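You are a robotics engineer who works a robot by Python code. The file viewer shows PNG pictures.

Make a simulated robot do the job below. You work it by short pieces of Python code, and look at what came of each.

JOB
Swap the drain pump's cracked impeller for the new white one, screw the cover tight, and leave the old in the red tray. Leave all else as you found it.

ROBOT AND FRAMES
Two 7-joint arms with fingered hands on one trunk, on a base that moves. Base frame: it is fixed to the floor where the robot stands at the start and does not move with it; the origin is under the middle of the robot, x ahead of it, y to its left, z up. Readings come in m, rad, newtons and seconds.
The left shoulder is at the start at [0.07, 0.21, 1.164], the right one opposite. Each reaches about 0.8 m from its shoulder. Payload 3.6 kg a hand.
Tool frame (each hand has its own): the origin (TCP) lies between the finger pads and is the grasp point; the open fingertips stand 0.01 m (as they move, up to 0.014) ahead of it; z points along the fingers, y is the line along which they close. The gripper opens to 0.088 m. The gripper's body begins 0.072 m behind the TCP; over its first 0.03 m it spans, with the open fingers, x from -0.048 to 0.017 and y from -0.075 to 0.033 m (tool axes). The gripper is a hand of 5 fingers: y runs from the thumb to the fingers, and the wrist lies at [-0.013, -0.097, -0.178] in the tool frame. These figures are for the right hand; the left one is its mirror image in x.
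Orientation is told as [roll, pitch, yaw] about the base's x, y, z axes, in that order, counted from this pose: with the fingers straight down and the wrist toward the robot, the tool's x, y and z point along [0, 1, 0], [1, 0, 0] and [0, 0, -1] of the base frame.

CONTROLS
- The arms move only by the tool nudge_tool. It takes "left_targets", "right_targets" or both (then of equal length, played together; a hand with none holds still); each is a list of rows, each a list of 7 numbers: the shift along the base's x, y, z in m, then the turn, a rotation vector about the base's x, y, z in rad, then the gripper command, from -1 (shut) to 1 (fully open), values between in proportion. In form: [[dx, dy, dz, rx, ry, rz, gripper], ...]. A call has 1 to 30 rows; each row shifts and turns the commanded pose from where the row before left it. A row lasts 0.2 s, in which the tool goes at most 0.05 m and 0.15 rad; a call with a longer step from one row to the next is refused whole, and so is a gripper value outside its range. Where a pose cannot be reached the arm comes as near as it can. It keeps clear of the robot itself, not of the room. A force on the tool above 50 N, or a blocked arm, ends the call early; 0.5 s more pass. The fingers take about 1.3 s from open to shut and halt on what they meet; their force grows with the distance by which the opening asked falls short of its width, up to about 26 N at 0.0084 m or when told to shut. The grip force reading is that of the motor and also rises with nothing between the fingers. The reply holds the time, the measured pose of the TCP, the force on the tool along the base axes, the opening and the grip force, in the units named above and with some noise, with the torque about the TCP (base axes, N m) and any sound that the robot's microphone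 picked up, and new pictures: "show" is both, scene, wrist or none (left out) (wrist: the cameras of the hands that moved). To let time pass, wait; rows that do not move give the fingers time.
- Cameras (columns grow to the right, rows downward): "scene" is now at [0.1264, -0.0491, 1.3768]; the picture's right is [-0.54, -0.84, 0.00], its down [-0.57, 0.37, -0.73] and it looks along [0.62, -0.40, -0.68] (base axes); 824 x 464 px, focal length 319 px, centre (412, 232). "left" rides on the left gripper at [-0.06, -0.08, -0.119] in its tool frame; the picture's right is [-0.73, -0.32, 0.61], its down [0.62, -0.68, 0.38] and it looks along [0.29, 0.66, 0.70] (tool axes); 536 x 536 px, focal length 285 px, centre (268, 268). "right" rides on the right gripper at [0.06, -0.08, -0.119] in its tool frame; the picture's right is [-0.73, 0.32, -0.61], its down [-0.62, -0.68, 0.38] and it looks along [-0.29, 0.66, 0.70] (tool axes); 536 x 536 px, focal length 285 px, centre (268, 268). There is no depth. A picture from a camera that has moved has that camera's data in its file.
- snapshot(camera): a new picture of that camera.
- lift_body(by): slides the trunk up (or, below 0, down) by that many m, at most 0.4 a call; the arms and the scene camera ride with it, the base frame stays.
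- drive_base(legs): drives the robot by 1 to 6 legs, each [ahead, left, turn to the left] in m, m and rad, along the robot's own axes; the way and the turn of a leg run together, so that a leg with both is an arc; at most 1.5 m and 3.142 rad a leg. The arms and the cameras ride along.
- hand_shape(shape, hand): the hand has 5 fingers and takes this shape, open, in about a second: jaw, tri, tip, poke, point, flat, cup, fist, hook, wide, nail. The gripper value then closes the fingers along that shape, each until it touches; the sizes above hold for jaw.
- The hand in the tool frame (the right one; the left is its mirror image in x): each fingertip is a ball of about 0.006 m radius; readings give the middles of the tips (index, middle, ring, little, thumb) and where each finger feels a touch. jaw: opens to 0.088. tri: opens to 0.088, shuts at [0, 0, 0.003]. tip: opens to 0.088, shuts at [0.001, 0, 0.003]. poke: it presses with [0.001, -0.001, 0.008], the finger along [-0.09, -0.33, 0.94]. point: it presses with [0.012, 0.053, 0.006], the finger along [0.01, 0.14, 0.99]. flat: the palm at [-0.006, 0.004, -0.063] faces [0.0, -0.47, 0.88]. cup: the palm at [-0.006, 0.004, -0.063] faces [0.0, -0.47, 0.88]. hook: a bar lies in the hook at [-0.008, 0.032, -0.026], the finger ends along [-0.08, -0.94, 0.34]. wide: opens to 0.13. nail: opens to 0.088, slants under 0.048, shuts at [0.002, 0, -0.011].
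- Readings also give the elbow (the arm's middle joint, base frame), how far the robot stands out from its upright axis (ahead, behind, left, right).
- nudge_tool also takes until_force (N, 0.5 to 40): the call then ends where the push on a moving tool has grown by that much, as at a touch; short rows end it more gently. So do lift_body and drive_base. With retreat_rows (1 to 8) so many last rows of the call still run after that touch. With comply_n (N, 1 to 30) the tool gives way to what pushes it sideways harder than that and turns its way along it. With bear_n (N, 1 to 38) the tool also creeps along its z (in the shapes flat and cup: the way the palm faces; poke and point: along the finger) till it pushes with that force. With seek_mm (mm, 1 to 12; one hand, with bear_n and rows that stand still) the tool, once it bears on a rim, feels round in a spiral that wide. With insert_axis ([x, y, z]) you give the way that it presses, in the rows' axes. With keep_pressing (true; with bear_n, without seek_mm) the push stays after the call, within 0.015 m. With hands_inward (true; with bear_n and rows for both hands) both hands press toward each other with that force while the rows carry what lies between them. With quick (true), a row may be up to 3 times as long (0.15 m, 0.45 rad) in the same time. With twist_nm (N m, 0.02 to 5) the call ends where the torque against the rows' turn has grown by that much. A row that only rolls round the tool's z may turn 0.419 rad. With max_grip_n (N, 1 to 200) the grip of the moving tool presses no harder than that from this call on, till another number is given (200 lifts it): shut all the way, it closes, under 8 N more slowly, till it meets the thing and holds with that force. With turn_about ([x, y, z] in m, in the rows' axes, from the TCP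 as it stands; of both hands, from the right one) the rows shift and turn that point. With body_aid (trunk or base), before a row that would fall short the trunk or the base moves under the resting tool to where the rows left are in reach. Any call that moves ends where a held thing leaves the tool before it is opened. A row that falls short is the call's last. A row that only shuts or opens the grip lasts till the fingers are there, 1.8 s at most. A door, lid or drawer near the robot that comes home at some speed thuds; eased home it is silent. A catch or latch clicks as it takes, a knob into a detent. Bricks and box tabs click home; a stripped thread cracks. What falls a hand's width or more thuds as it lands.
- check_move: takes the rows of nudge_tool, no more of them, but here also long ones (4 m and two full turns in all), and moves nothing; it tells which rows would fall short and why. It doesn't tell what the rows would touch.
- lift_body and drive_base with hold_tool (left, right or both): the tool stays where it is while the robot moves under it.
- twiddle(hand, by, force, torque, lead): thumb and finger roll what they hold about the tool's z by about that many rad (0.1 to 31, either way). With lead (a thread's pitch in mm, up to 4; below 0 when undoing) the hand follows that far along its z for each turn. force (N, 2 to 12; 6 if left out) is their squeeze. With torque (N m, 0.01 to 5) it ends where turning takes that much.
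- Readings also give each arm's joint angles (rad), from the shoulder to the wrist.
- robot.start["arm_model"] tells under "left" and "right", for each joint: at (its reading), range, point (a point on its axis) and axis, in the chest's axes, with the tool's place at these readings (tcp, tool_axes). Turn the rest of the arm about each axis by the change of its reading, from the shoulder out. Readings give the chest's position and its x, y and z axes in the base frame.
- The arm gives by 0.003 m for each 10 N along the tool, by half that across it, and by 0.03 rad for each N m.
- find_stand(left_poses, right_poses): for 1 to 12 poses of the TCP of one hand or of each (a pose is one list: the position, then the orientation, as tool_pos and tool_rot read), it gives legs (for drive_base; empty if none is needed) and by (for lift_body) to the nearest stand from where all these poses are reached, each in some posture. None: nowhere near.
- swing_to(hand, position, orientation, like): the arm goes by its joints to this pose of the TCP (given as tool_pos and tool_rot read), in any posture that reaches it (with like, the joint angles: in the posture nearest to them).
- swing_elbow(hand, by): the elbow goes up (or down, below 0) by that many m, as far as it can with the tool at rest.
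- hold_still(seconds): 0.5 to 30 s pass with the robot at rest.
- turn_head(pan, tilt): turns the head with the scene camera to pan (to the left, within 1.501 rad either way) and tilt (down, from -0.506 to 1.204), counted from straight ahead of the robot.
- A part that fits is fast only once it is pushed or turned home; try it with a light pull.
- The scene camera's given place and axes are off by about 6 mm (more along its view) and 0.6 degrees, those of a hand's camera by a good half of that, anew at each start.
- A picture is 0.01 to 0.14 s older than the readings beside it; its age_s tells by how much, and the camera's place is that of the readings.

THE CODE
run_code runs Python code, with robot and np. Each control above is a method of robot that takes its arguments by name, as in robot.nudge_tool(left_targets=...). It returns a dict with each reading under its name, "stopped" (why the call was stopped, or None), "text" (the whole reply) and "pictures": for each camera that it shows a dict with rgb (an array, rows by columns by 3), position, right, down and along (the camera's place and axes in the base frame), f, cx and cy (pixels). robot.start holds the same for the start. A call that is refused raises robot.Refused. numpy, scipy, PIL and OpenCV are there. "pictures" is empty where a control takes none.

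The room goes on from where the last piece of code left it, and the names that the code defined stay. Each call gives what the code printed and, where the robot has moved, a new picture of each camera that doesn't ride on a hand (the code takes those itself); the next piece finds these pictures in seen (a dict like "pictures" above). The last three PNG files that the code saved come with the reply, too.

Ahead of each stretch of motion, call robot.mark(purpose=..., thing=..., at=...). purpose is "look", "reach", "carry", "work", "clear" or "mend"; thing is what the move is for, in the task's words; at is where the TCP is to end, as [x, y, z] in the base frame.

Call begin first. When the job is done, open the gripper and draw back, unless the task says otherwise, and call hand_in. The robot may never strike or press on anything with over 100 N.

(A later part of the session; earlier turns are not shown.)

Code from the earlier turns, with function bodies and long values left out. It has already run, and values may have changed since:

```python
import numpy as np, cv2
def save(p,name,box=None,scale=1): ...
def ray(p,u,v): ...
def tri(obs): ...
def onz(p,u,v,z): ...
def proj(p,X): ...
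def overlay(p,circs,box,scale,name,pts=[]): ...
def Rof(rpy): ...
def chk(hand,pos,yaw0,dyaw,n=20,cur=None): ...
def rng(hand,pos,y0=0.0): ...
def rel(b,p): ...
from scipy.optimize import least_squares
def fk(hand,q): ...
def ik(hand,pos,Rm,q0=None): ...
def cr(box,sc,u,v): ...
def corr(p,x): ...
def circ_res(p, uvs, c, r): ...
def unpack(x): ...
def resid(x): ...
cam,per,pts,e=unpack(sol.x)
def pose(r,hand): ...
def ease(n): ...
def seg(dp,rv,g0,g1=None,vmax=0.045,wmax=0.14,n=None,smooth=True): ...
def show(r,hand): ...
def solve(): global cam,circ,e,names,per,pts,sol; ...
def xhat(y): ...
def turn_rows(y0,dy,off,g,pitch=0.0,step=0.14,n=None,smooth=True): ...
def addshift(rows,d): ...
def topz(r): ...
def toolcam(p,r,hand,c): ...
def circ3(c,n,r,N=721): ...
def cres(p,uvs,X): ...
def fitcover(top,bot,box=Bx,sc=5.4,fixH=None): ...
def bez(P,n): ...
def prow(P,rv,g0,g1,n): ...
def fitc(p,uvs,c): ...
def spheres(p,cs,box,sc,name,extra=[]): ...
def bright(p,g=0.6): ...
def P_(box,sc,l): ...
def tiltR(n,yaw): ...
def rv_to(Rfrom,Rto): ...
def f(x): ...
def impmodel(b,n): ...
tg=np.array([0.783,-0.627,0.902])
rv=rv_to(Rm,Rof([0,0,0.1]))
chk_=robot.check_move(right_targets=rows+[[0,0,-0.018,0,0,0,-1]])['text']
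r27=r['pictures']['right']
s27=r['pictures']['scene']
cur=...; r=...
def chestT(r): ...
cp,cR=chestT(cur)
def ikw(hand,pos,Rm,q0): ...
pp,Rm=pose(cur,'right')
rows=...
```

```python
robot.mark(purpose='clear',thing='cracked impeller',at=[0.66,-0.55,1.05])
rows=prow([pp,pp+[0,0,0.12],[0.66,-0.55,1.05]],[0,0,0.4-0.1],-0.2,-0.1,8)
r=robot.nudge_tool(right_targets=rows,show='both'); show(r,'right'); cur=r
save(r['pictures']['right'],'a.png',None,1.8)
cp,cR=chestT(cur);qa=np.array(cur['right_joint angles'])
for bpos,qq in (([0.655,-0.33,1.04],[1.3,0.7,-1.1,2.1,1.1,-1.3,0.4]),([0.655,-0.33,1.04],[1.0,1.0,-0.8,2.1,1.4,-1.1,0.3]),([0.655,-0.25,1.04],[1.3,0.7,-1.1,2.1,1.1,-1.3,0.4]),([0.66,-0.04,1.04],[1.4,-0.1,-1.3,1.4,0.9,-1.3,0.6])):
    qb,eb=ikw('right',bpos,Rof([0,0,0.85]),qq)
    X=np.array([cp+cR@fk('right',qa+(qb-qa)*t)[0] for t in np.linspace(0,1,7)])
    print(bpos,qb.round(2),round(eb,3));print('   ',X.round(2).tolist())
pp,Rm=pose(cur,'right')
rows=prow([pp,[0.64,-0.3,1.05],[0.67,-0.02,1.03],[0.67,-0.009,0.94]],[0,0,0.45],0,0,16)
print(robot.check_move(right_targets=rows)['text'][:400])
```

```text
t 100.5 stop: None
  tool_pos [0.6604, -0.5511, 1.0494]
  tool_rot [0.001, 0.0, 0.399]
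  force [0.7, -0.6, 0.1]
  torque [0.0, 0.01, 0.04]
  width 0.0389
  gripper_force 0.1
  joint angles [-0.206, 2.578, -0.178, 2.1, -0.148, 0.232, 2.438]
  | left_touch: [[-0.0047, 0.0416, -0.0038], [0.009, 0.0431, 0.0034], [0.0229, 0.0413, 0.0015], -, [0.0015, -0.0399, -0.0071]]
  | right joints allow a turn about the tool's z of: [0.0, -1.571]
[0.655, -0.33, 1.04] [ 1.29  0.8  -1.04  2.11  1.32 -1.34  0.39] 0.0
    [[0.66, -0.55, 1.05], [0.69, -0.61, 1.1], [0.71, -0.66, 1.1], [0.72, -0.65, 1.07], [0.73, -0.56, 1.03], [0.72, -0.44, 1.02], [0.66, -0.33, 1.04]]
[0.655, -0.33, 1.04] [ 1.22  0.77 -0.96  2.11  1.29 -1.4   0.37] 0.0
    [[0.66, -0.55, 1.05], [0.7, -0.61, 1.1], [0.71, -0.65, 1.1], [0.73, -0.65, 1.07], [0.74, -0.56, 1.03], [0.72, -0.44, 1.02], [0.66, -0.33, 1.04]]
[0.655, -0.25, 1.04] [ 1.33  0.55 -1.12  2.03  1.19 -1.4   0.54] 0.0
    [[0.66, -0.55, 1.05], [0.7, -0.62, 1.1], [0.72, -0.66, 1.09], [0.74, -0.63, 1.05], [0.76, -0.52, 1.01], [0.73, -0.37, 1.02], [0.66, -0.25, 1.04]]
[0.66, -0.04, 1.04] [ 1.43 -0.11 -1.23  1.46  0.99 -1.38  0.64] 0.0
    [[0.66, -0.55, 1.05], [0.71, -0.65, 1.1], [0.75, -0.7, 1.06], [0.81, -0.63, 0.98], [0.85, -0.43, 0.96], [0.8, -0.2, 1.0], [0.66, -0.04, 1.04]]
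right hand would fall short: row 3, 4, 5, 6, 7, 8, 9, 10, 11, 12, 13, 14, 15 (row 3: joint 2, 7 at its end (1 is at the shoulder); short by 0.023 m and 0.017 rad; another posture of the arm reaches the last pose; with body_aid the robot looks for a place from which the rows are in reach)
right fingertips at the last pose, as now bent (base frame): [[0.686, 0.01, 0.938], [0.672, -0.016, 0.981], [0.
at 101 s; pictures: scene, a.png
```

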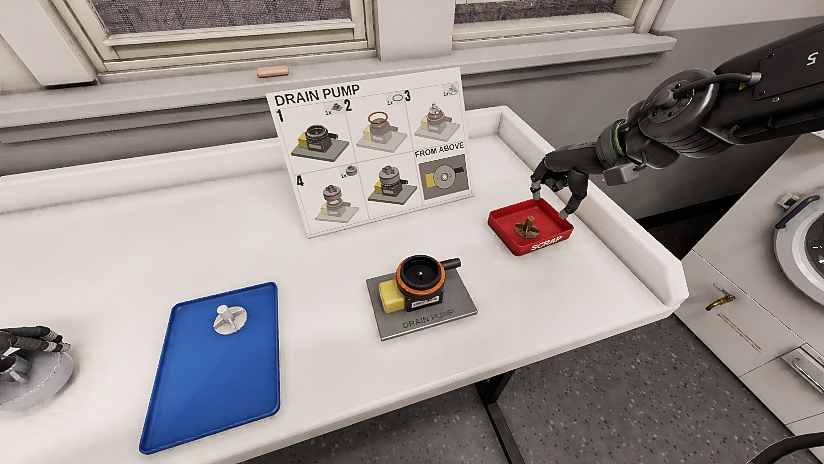

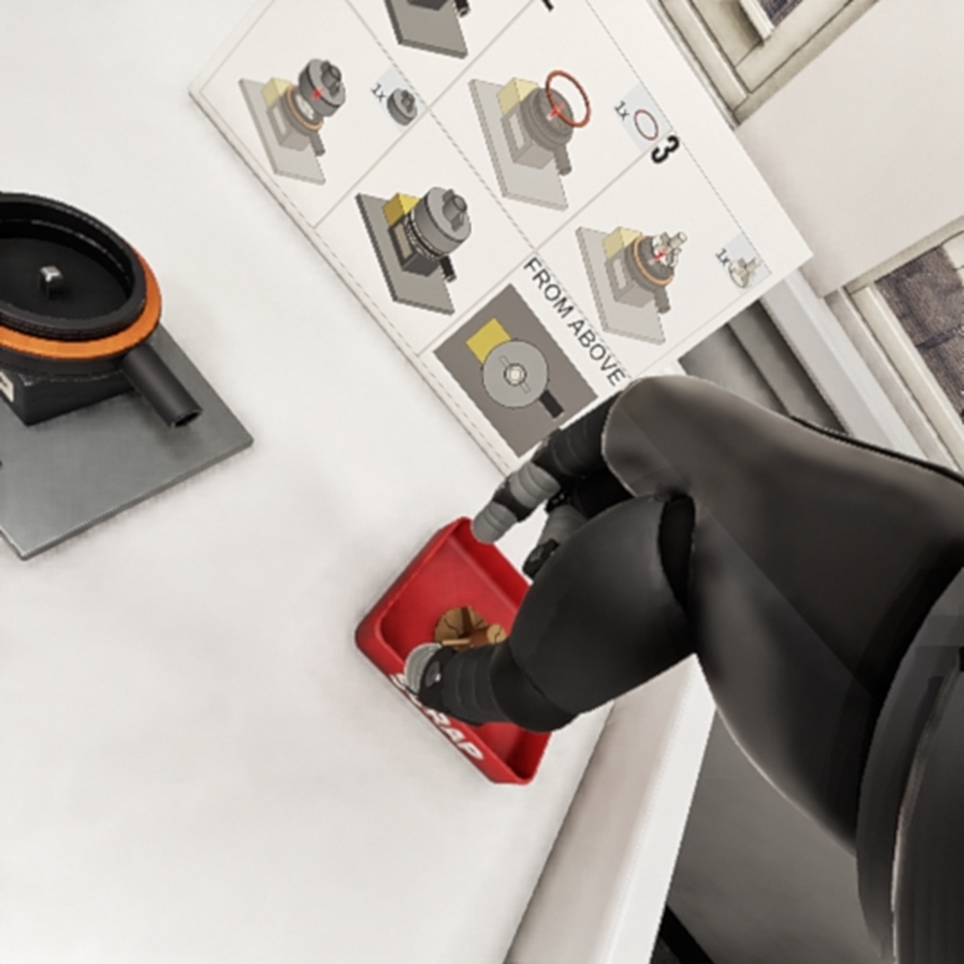

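```python
r28=r['pictures']['right']
robot.mark(purpose='reach',thing='new white impeller',at=[0.655,-0.335,1.025])
try:
    r=robot.swing_to(hand='right',position=[0.655,-0.335,1.025],orientation=[0,0,0.85],like=[1.27,0.8,-1.04,2.11,1.28,-1.33,0.39]); show(r,'right'); cur=r
    r29=robot.snapshot(camera='right')['pictures']['right']
    save(r29,'a.png',None,1.8)
    c_=proj(corr(r29,cam['r']),[0.6555,-0.349,0.925]);box29=tuple(int(v) for v in (c_[0]-60,c_[1]-60,c_[0]+60,c_[1]+60));print(box29)
    save(bright(r29,0.5),'b.png',box29,8)
except robot.Refused as ex: print('refused',ex)
save(bright(r28,0.5),'c.png',(0,125,60,185),14)
```

```text
t 103.4 stop: None
  tool_pos [0.6551, -0.3342, 1.0246]
  tool_rot [-0.001, 0.004, 0.85]
  force [1.1, 0.0, -0.1]
  torque [-0.02, -0.01, -0.03]
  width 0.0392
  gripper_force 0.1
  joint angles [1.274, 0.831, -1.08, 2.129, 1.293, -1.304, 0.391]
  | left_touch: [[-0.0056, 0.0407, -0.0045], [0.0084, 0.0428, 0.0044], [0.0222, 0.0407, 0.0005], -, [0.001, -0.0405, -0.0075]]
(127, 316, 247, 436)
at 103 s; pictures: scene, a.png, b.png, c.png
```

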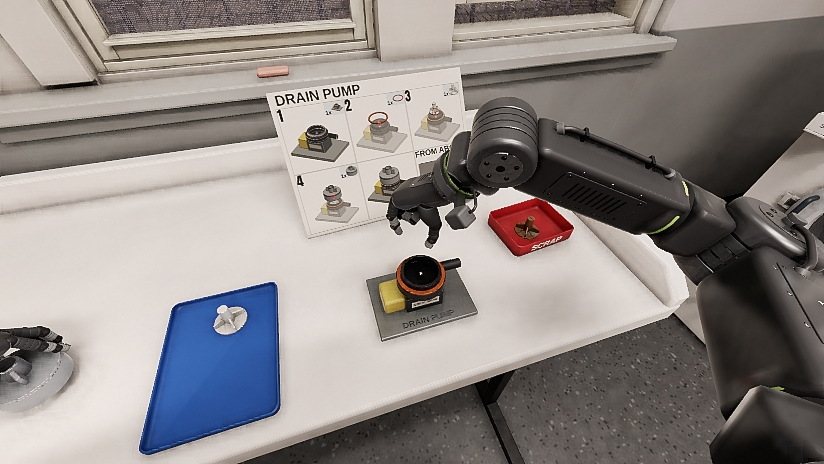

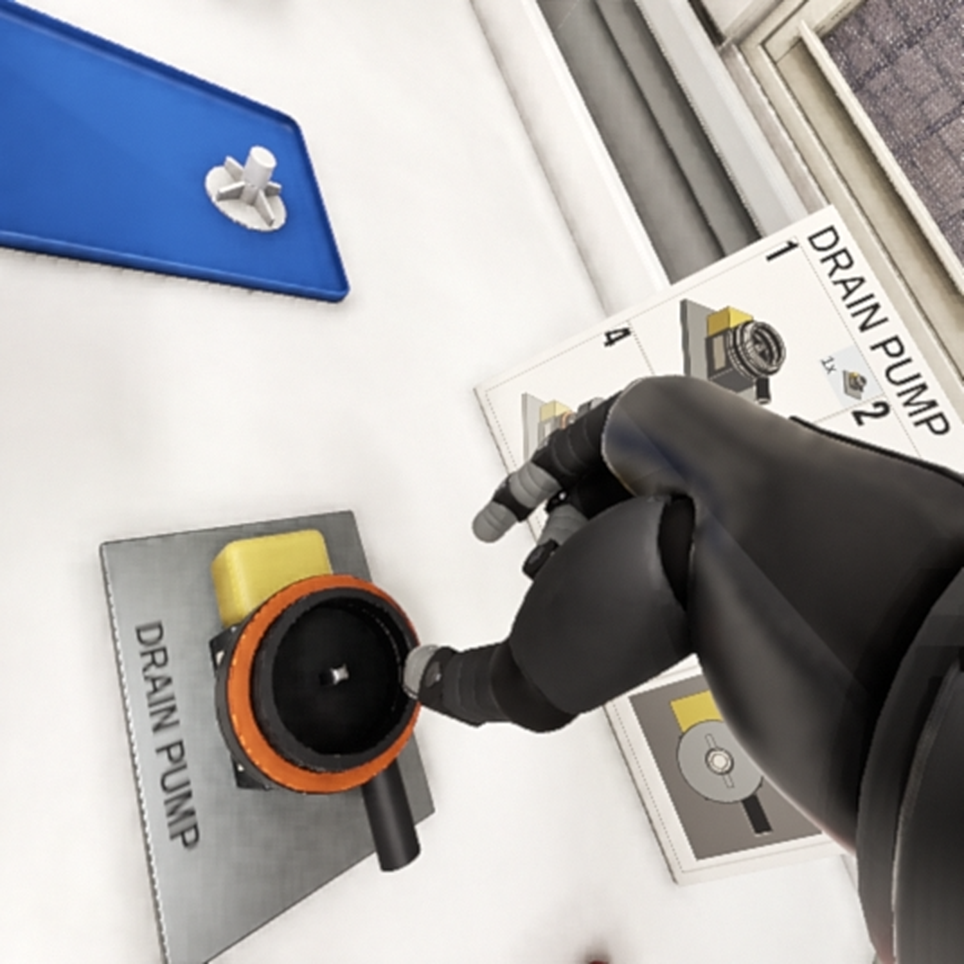

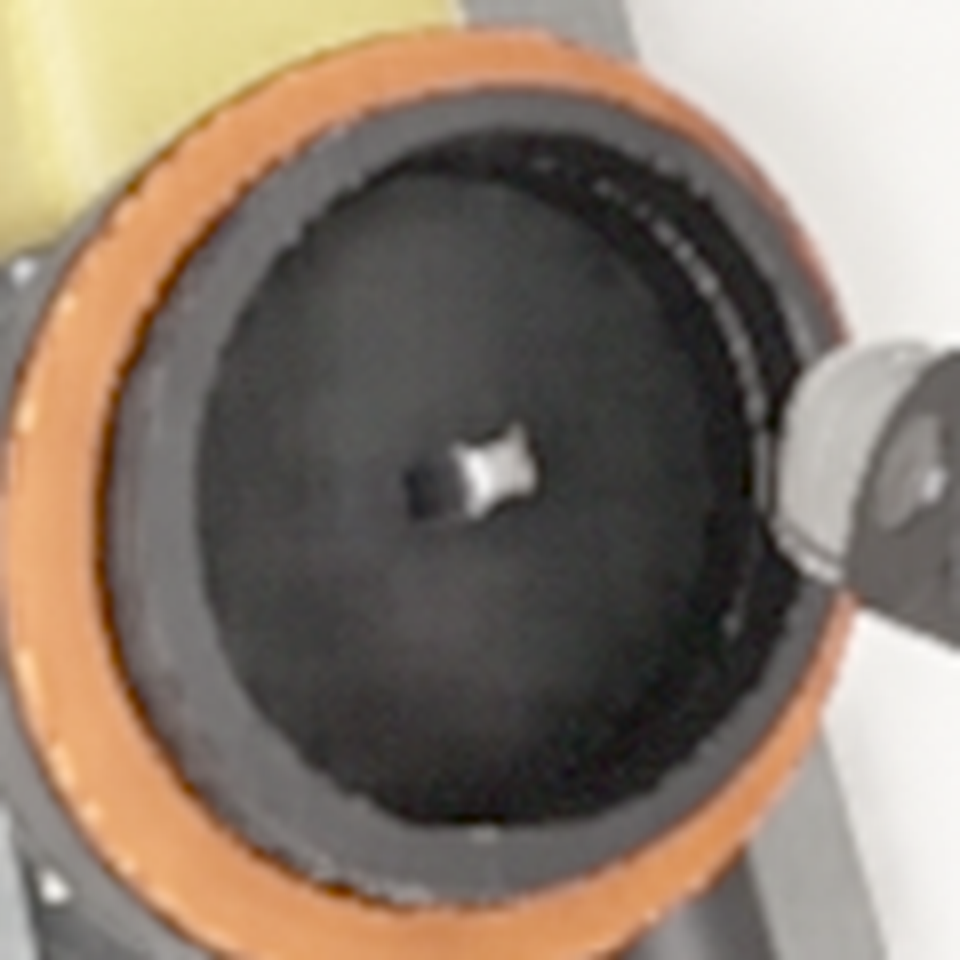

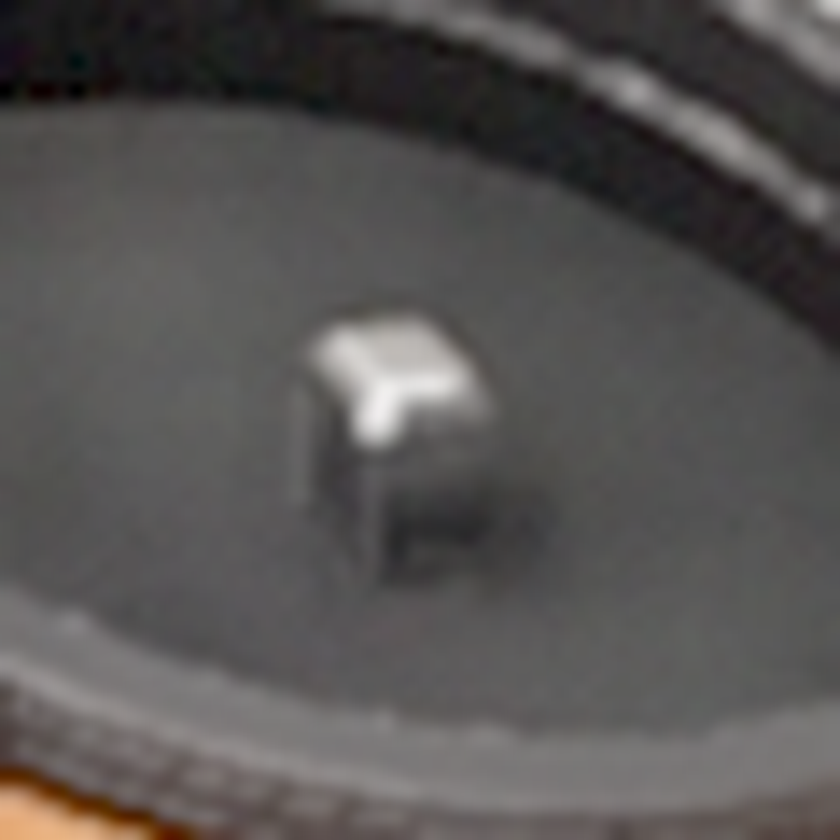

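```python
R29=corr(r29,cam['r']);R28=corr(r28,cam['r'])
sh,res=tri([(R29,*cr(box29,8,502,467)),(R28,*cr((0,125),14,395,355))]);print('shaft top',sh,res)
c4=[onz(R29,*cr(box29,8,*q),0.925) for q in [(458,447),(522,424),(540,490),(476,518)]]
for i in range(4):
    d=c4[(i+1)%4]-c4[i];print('r29 edge',np.linalg.norm(d).round(4),np.degrees(np.arctan2(d[1],d[0]))%90)
c4=[onz(R28,*cr((0,125),14,*q),0.926) for q in [(325,335),(415,318),(470,380),(378,398)]]
for i in range(4):
    d=c4[(i+1)%4]-c4[i];print('r28 edge',np.linalg.norm(d).round(4),np.degrees(np.arctan2(d[1],d[0]))%90)
d=pts['pBL']-pts['pFL'];print('plate',np.degrees(np.arctan2(d[1],d[0])));d=pts['pFL']-pts['pFR'];print('plate',np.degrees(np.arctan2(d[1],d[0]))%90)
print('new hub',pts['hub'],onz(R29,262/1.8,158/1.8,0.893))
pp,Rm=pose(cur,'right')
for yg in (1.0,1.15,1.27):
    rows=prow([pp,[0.665,-0.1,1.03],[0.67,-0.009,1.0],[0.67,-0.009,0.925]],[0,0,yg-0.85],-0.1,-0.1,12)+[[0,0,-0.043,0,0,0,-0.3]]+prow([[0.67,-0.009,0.882],[0.67,-0.009,1.02],[0.655,-0.25,1.02],[0.655,-0.349,0.985]],[0,0,-0.42],-1,-1,14)+[[0,0,-0.045,0,0,0,-1]]
    print(yg,robot.check_move(right_targets=rows)['text'][:300])
```

```text
shaft top [ 0.6546 -0.3478  0.9304] [0.0002 0.0002]
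r29 edge 0.0066 6.911227119024351
r29 edge 0.0063 6.340191745909237
r29 edge 0.0067 8.615648184164172
r29 edge 0.0065 6.146625659646958
r28 edge 0.0048 8.471144633014507
r28 edge 0.0045 9.039482803355511
r28 edge 0.0049 6.981057406829649
r28 edge 0.0043 6.632514615139158
plate 6.1990854947925955
plate 6.6110502752566305
new hub [ 0.670553   -0.00925557  0.89577382] [ 0.6697 -0.0075  0.893 ]
1.0 every row is in reach
right fingertips at the last pose, as now bent (base frame): [[0.676, -0.336, 0.937], [0.656, -0.357, 0.98], [0.661, -0.371, 0.986], [0.665, -0.379, 0.992], [0.633, -0.364, 0.938]]
1.15 every row is in reach
right fingertips at the last pose, as now bent (base frame): [[0.674, -0.333, 0.937], [0.657, -0.357, 0.98], [0.664, -0.37, 0.986], [0.67, -0.377, 0.992], [0.636, -0.367, 0.938]]
1.27 every row is in reach
right fingertips at the last pose, as now bent (base frame): [[0.671, -0.331, 0.937], [0.658, -0.357, 0.98], [0.667, -0.368, 0.986], [0.673, -0.375, 0.992], [0.638, -0.369, 0.938]]
at 103 s; pictures: scene
```

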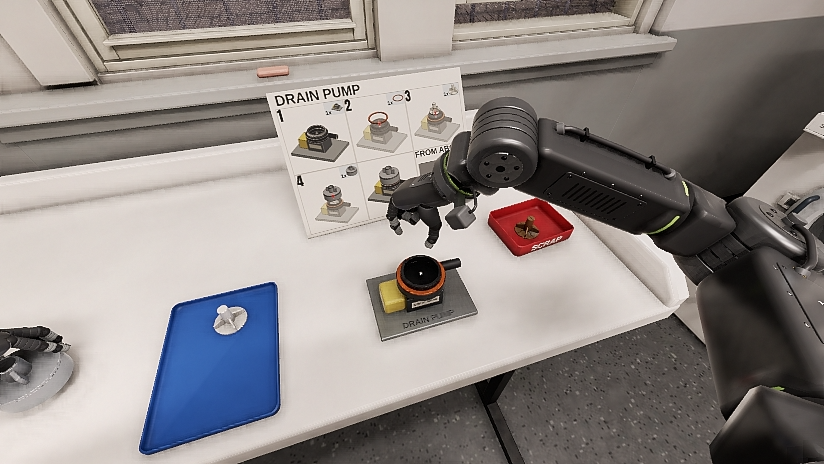

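```python
robot.mark(purpose='reach',thing='new white impeller',at=[0.670,-0.008,0.885])
rows=prow([pp,[0.665,-0.1,1.03],[0.67,-0.008,1.0],[0.67,-0.008,0.92]],[0.001,-0.004,1.27-0.85],-0.1,-0.1,12)+[[0,0,0,0,0,0,-0.1]]
r=robot.nudge_tool(right_targets=rows,show='both'); show(r,'right'); cur=r
r30=robot.snapshot(camera='right')['pictures']['right']; l30=robot.snapshot(camera='left')['pictures']['left']; s30=r['pictures']['scene']
R30=corr(r30,cam['r'])
bN=np.array([0.670,-0.008,0.856]);up=np.array([0,0,1.])
c_=proj(R30,bN+[0,0,0.015]);box30=tuple(int(v) for v in (c_[0]-65,c_[1]-65,c_[0]+65,c_[1]+65));print(box30)
spheres(R30,[],box30,8,'a.png',impmodel(bN,up))
spheres(corr(l30,cam['l']),[],(350,0,460,100),9,'b.png',impmodel(bN,up))
spheres(corr(s30,cam['s']),[],(195,270,265,345),13,'c.png',impmodel(bN,up))
```

```text
t 106.3 stop: None
  tool_pos [0.6703, -0.0117, 0.9214]
  tool_rot [0.003, 0.002, 1.268]
  force [0.9, 0.5, -0.2]
  torque [0.0, 0.03, -0.03]
  width 0.0392
  gripper_force 0.1
  joint angles [1.37, -0.147, -1.52, 1.187, 1.307, -0.925, 0.08]
  | left_touch: [[-0.0052, 0.0404, -0.0041], [0.0097, 0.0433, 0.0036], [0.0224, 0.0406, 0.0011], -, [0.0007, -0.0405, -0.0078]]
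  | right joints allow a turn about the tool's z of: [1.222, -0.698]
(149, 274, 279, 404)
at 106 s; pictures: scene, a.png, b.png, c.png
```

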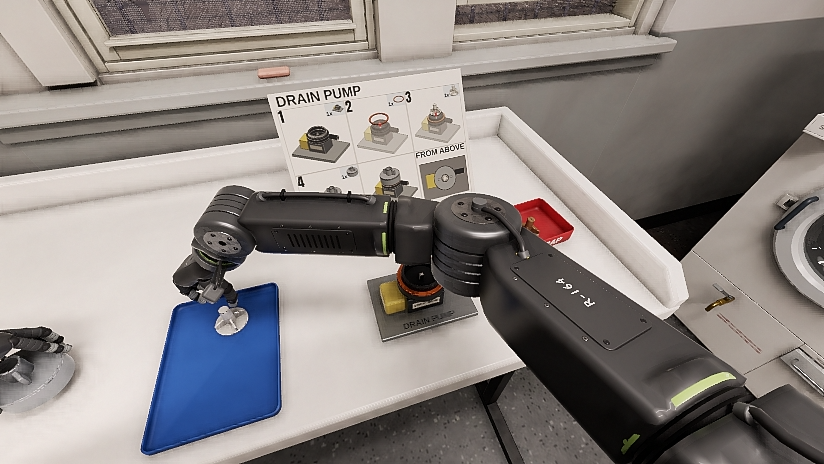

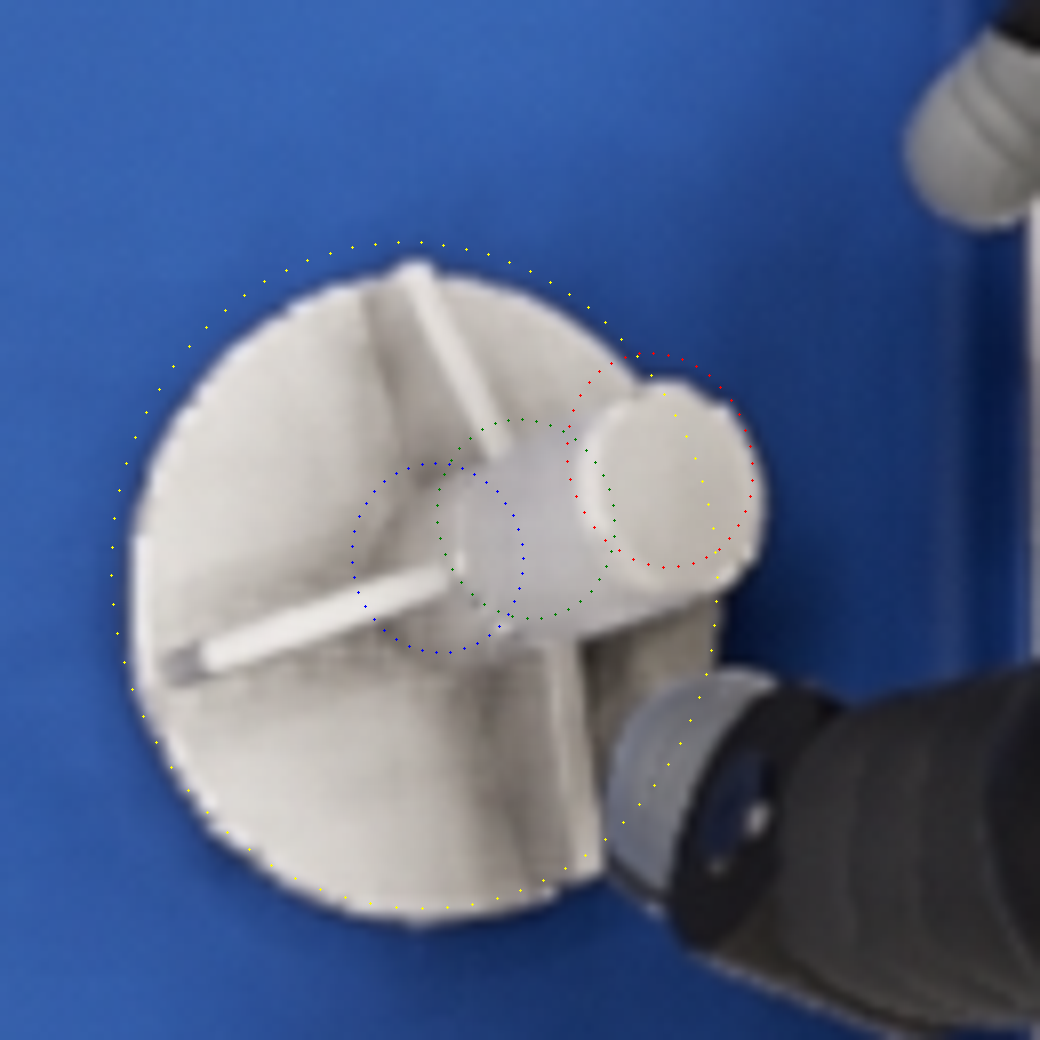

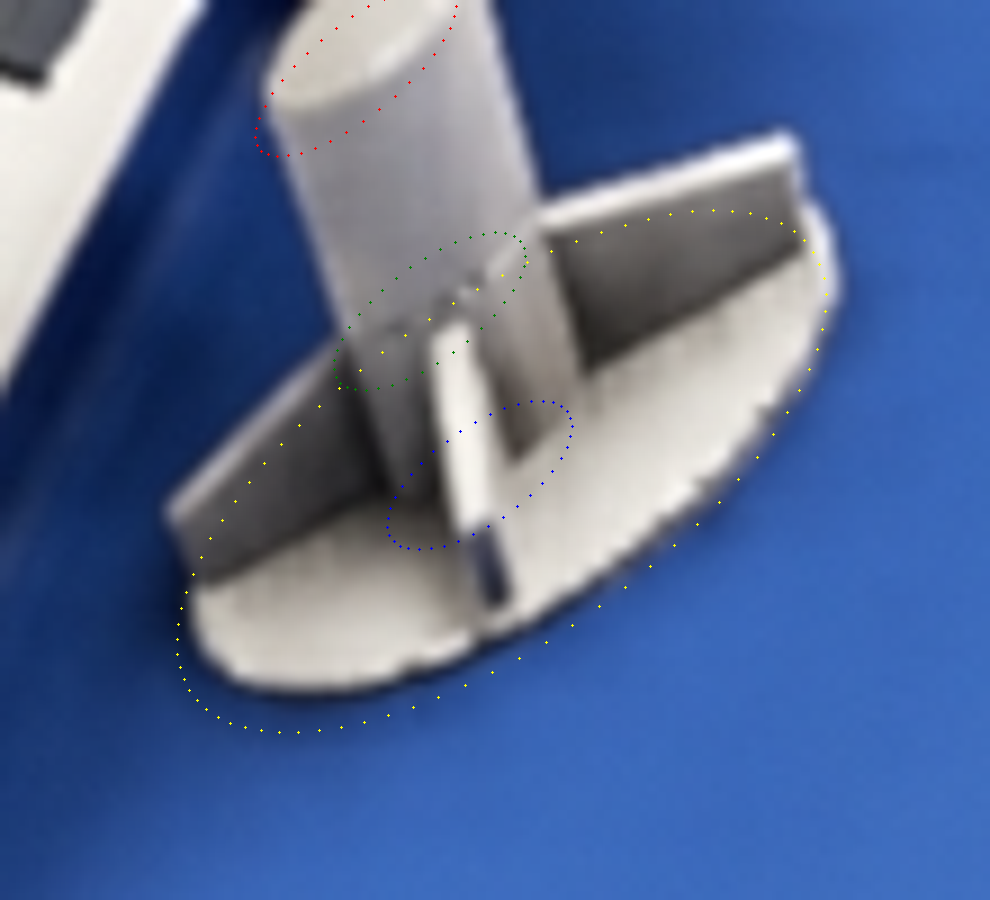

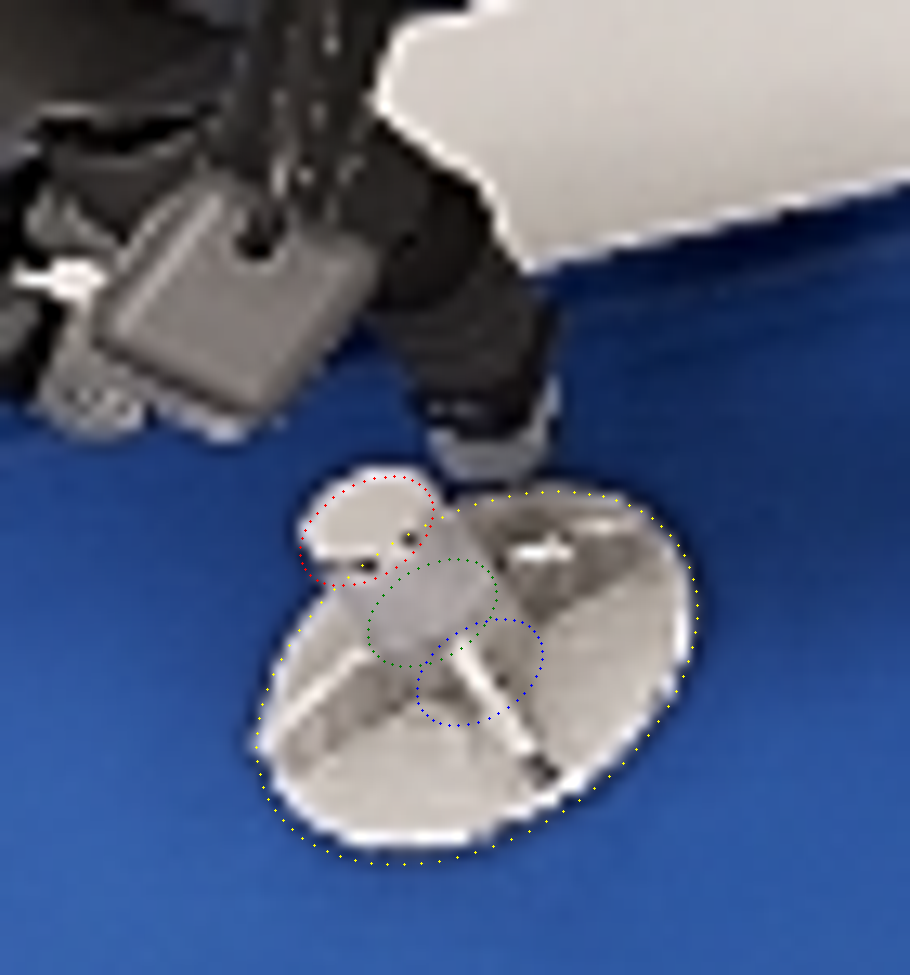

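```python
dN=P_(box30,8,[(330,280),(230,352),(160,440),(130,560),(140,690),(205,825),(300,893),(420,922),(530,903),(480,281),(580,327),(720,630)])
tN=P_(box30,8,[(578,470),(600,405),(665,379),(735,410),(766,490),(745,575),(680,593),(610,555)])
def f(x):
    b=x[:3];return np.r_[cres(R30,dN,circ3(b-up*0.001,up,x[3])),cres(R30,tN,circ3(b+up*x[4],up,0.008)),(x[3]-0.028)/0.0003,(x[4]-0.0371)/0.0005,(b[2]-0.857)/0.003]
s_=least_squares(f,[0.67,-0.008,0.856,0.028,0.037],x_scale=0.001);print(s_.x.round(4),s_.fun.round(1))
bN=s_.x[:3];topN=bN+up*s_.x[4]
pp,Rm=pose(cur,'right');t_=Rm.T@(topN-pp);print('top in tool',t_)
for q in [(417,265),(205,657),(590,860)]:
    v=onz(R30,*cr(box30,8,*q),bN[2]+0.008)-bN;print('vane',np.hypot(*v[:2]).round(4),np.degrees(np.arctan2(v[1],v[0]))%90)
d=Rm@(t_-np.array([0.0008,-0.0004,-0.0098]));print(d)
rows=[[*map(float,d*k),0,0,0,g] for k,g in ((0.2,-0.12),(0.3,-0.2),(0.27,-0.3),(0.15,-0.35),(0.08,-0.35),(0,-0.35))]
r=robot.nudge_tool(right_targets=rows,show='wrist'); show(r,'right'); print(r['right_fingertips'])
cur=r;r31=r['pictures']['right']
pp,Rm=pose(cur,'right');print('in tool',Rm.T@(topN-pp))
spheres(corr(r31,cam['r']),[],(170,255,320,405),7,'a.png',impmodel(bN,up))
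```

```text
[ 0.672  -0.0091  0.855   0.0278  0.0371] [ 0.6 -0.7  0.  -0.3 -0.   0.7 -0.2 -0.7 -0.6 -0.4 -0.3  0.1  0.5  0.6
 -0.1  0.2  0.   1.2  0.1  0.  -0.8 -0.  -0.7]
top in tool [-0.00096512  0.00301252  0.02933709]
vane 0.0259 29.62367018634076
vane 0.0259 31.62329959445404
vane 0.0253 32.26180246010159
[ 0.00256698  0.00269122 -0.03914896]
t 107.7 stop: None
  tool_pos [0.6728, -0.0056, 0.8809]
  tool_rot [0.001, 0.001, 1.268]
  force [-0.9, 0.0, -0.1]
  torque [0.02, -0.03, -0.01]
  width 0.0309
  gripper_force 0.1
  joint angles [1.318, -0.176, -1.576, 1.112, 1.3, -0.848, 0.047]
  | left_touch: [[-0.0049, 0.0415, -0.0043], [0.0095, 0.043, 0.0038], [0.0214, 0.0411, 0.001], -, [0.0006, -0.0393, -0.0073]]
  | right joints allow a turn about the tool's z of: [1.222, -0.524]
[[0.0, 0.02, 0.0032], [-0.0068, -0.0036, -0.0395], [-0.021, -0.0064, -0.0461], [-0.0299, -0.0063, -0.0509], [-0.0003, -0.0204, 0.0025]]
in tool [-0.00029865 -0.00362528 -0.01115086]
at 108 s; pictures: scene, a.png
```

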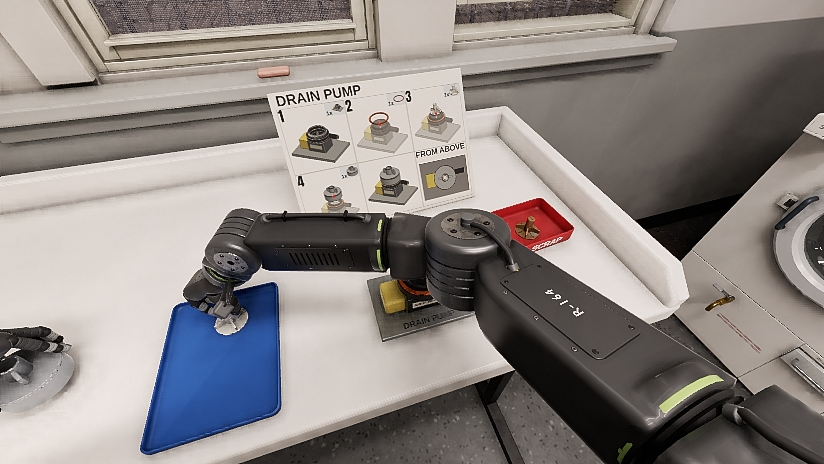

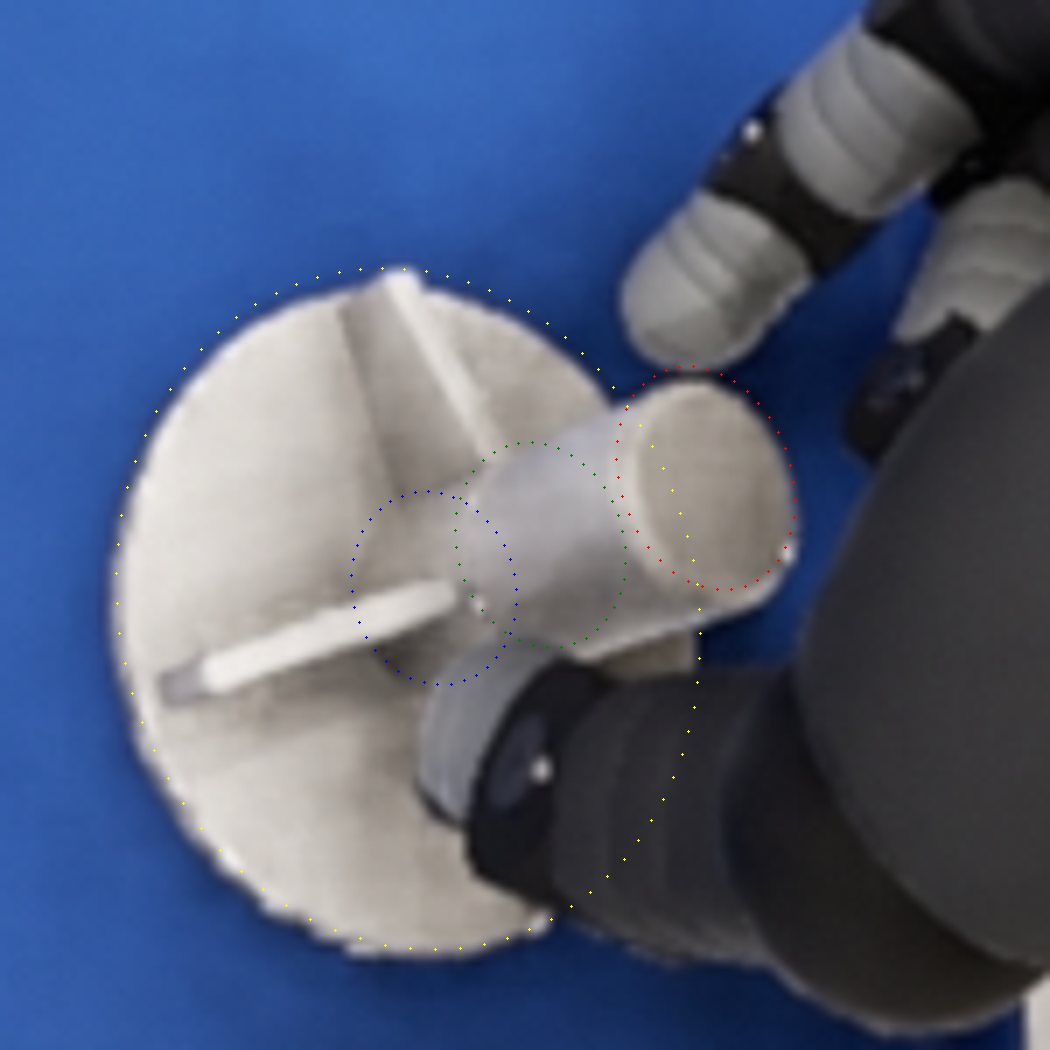

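```python
d=Rm@np.array([-0.0018,-0.0035,-0.001])
r=robot.nudge_tool(right_targets=[[*map(float,d*0.6),0,0,0,-0.38],[*map(float,d*0.4),0,0,0,-0.43],[0,0,0,0,0,0,-0.43]],show='wrist'); show(r,'right'); print(r['right_fingertips'])
cur=r;r32=r['pictures']['right']
pp,Rm=pose(cur,'right');print('in tool',Rm.T@(topN-pp))
spheres(corr(r32,cam['r']),[],(170,255,320,405),7,'a.png',impmodel(bN,up))
```

```text
t 108.9 stop: None
  tool_pos [0.6739, -0.0101, 0.8815]
  tool_rot [0.0, 0.003, 1.268]
  force [0.2, 0.6, 0.3]
  torque [0.0, -0.04, 0.01]
  width 0.0266
  gripper_force 0.0
  joint angles [1.318, -0.164, -1.574, 1.126, 1.3, -0.85, 0.047]
  | left_touch: [[-0.0055, 0.0404, -0.0039], [0.0099, 0.043, 0.0038], [0.0214, 0.0405, 0.001], -, [0.0013, -0.04, -0.0063]]
  | right joints allow a turn about the tool's z of: [1.222, -0.698]
[[0.0004, 0.0176, 0.0028], [-0.0066, -0.0023, -0.0399], [-0.0215, -0.0059, -0.0467], [-0.0313, -0.0063, -0.0516], [0.0002, -0.0193, 0.0025]]
in tool [ 0.00208201  0.00032148 -0.01055519]
at 109 s; pictures: scene, a.png
```

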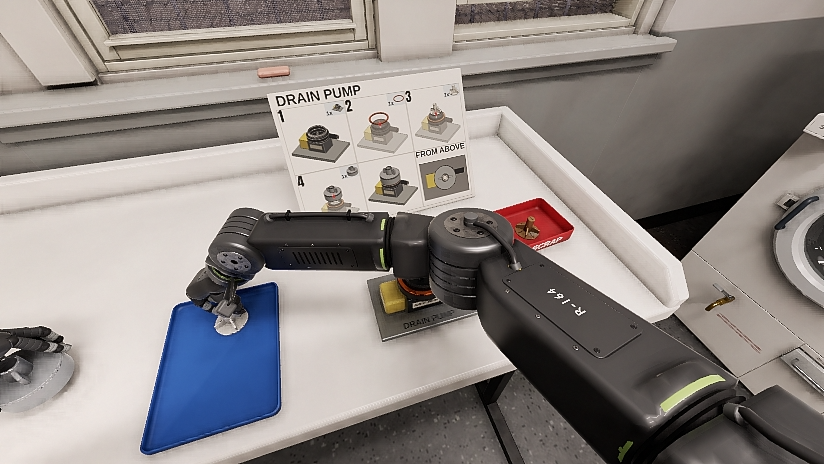

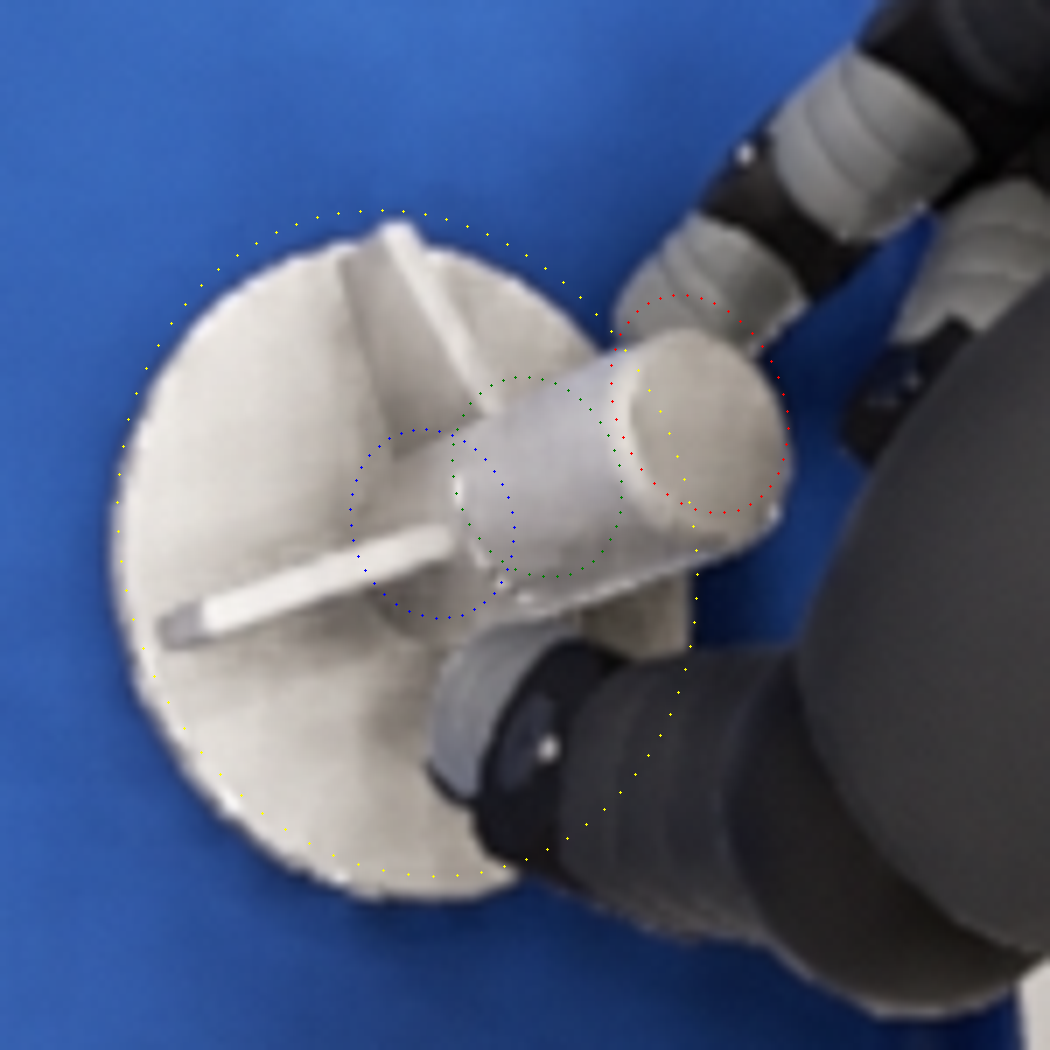

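```python
r=robot.nudge_tool(right_targets=[[0,0,0,0,0,0,-1]]*3,max_grip_n=8,show='wrist'); show(r,'right'); print(r['right_fingertips'])
r33=r['pictures']['right']; grip_new=r
t=r['right_touch']
ok=t[0] is not None and t[4] is not None and abs(t[0][0]-t[4][0])<0.004 and r['right_width']>0.012
if ok:
    robot.mark(purpose='carry',thing='new white impeller',at=[0.674,-0.01,0.91])
    r=robot.nudge_tool(right_targets=[[0,0,0.005,0,0,0,-1],[0,0,0.01,0,0,0,-1],[0,0,0.015,0,0,0,-1]],max_grip_n=8,show='wrist'); show(r,'right')
cur=r; r34=r['pictures']['right']
save(r33,'a.png',(170,255,320,405),7);save(r34,'b.png',(170,255,320,405),7)
```

```text
t 111.0 stop: None
  tool_pos [0.6738, -0.01, 0.8817]
  tool_rot [0.0, 0.003, 1.268]
  force [0.8, 0.4, 0.6]
  torque [0.01, 0.0, 0.0]
  width 0.0106
  gripper_force 6.0
  joint angles [1.318, -0.164, -1.574, 1.126, 1.3, -0.85, 0.047]
  | left_mean force: [0.16, 0.04, -0.7]
  | left_touch: [[-0.0055, 0.0413, -0.0039], [0.0103, 0.0434, 0.004], [0.0216, 0.0416, 0.0006], -, [0.001, -0.0398, -0.0066]]
  | right_mean force: [0.13, 0.18, 0.14]
  | right_touch: [[0.0009, 0.0073, 0.0035], -, -, -, [0.0024, -0.0083, 0.0027]]
  | right joints allow a turn about the tool's z of: [1.222, -0.698]
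[[0.0003, 0.0103, 0.0034], [-0.0071, -0.0025, -0.0491], [-0.0218, -0.0057, -0.0529], [-0.0299, -0.0059, -0.0584], [-0.0001, -0.0125, 0.0019]]
at 111 s; pictures: scene, a.png, b.png
```

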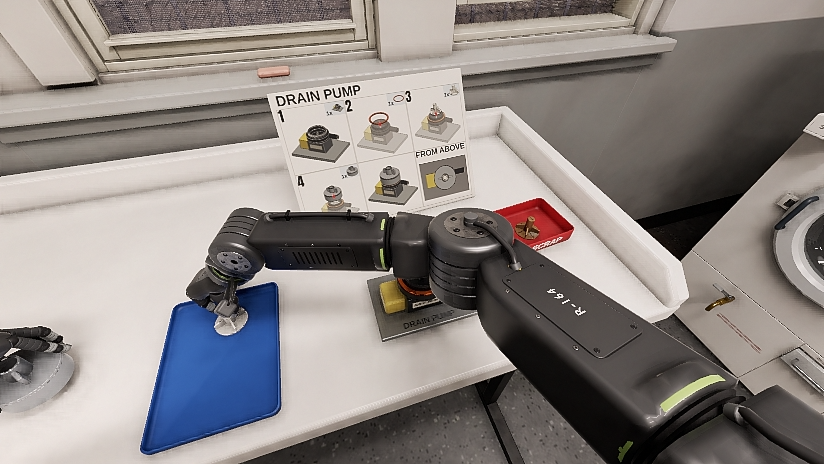

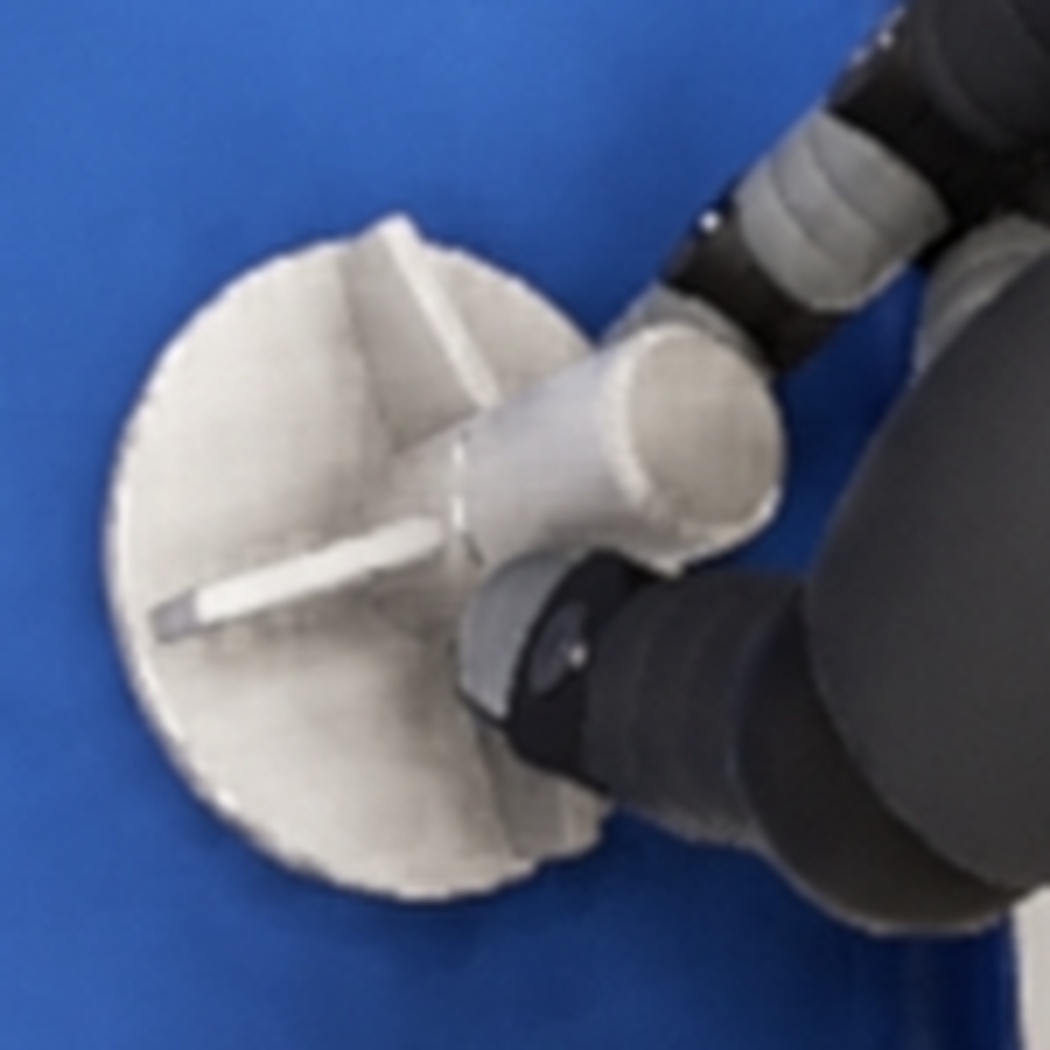

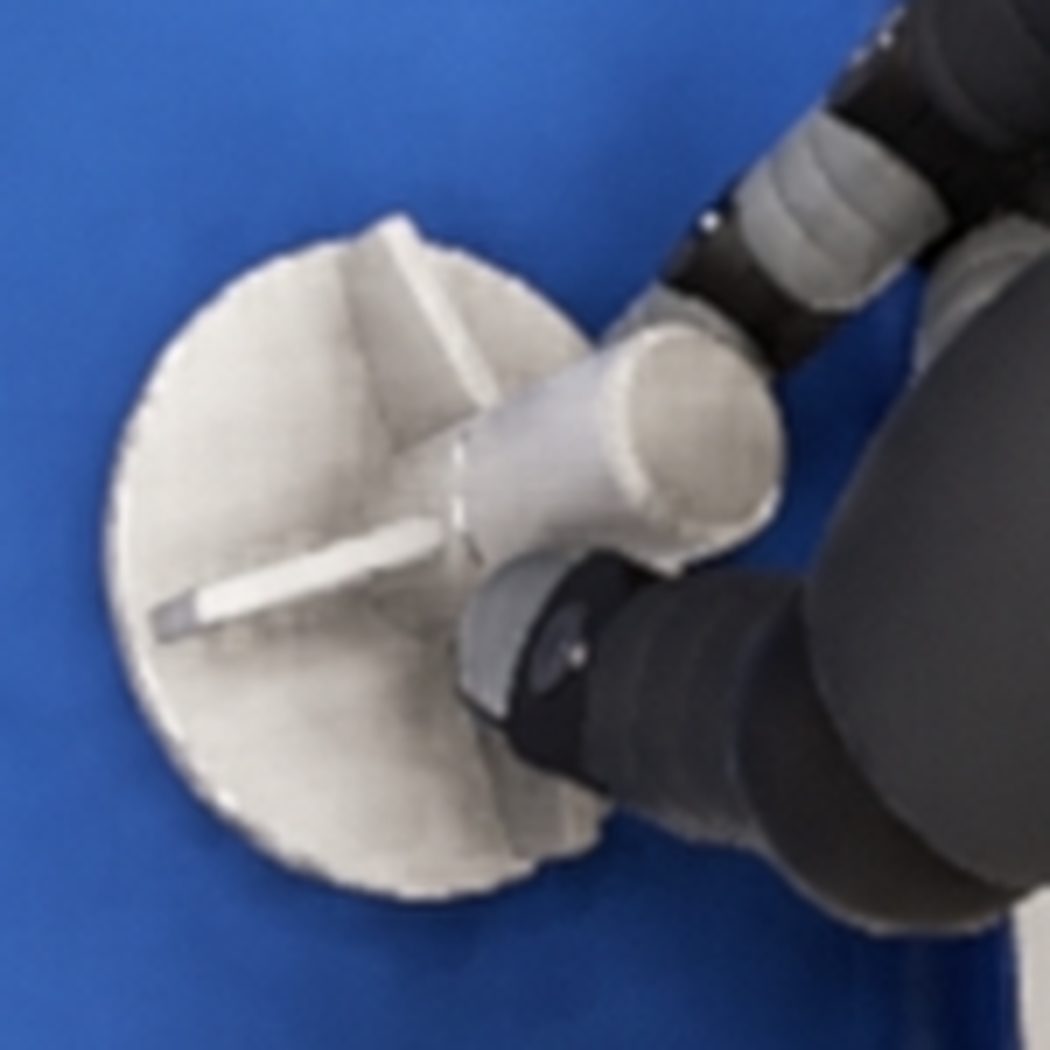

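```python
pp,Rm=pose(cur,'right')
robot.mark(purpose='carry',thing='new white impeller',at=[0.654,-0.349,0.977])
P=[pp,pp+[0,0,0.13],[0.657,-0.24,1.04],[0.654,-0.349,1.02],[0.654,-0.349,0.977]]
rows=prow(P,[0,-0.003,0.848-1.268],-1,-1,16)
X=bez(P,16);print(X.round(3).tolist())
assert 'every row' in robot.check_move(right_targets=rows+[[0,0,-0.04,0,0,0,-1]])['text']
r=robot.nudge_tool(right_targets=rows+[[0,0,0,0,0,0,-1]]*2,max_grip_n=8,show='both'); show(r,'right'); cur=r
r35=robot.snapshot(camera='right')['pictures']['right'];s35=robot.snapshot(camera='scene')['pictures']['scene']
save(bright(r35,0.8),'a.png',(120,255,310,445),5.5);save(bright(s35,0.8),'b.png',(385,225,470,305),12)
```

```text
[[0.674, -0.01, 0.882], [0.674, -0.011, 0.898], [0.673, -0.017, 0.917], [0.673, -0.028, 0.937], [0.671, -0.046, 0.956], [0.67, -0.069, 0.973], [0.668, -0.096, 0.987], [0.666, -0.126, 0.998], [0.664, -0.157, 1.007], [0.662, -0.189, 1.012], [0.66, -0.221, 1.016], [0.659, -0.252, 1.017], [0.657, -0.28, 1.015], [0.656, -0.306, 1.01], [0.655, -0.327, 1.003], [0.654, -0.343, 0.992], [0.654, -0.349, 0.977]]
t 114.9 stop: None
  tool_pos [0.653, -0.3488, 0.9786]
  tool_rot [-0.005, -0.003, 0.848]
  force [0.1, 0.2, -0.4]
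  torque [0.0, 0.0, 0.02]
  width 0.0106
  gripper_force 8.2
  joint angles [1.456, 0.951, -1.456, 2.161, 1.267, -1.025, 0.426]
  | left_mean force: [0.16, 0.15, -0.42]
  | left_touch: [[-0.0047, 0.0409, -0.0045], [0.0097, 0.043, 0.0043], [0.022, 0.0409, 0.0008], -, [0.0012, -0.0401, -0.0069]]
  | right_mean force: [-0.14, -0.07, -0.12]
  | right_touch: [[0.0021, 0.0072, 0.003], -, -, -, [0.0017, -0.0082, 0.0025]]
  | right joints allow a turn about the tool's z of: [2.618, -1.92]
at 115 s; pictures: scene, a.png, b.png
```

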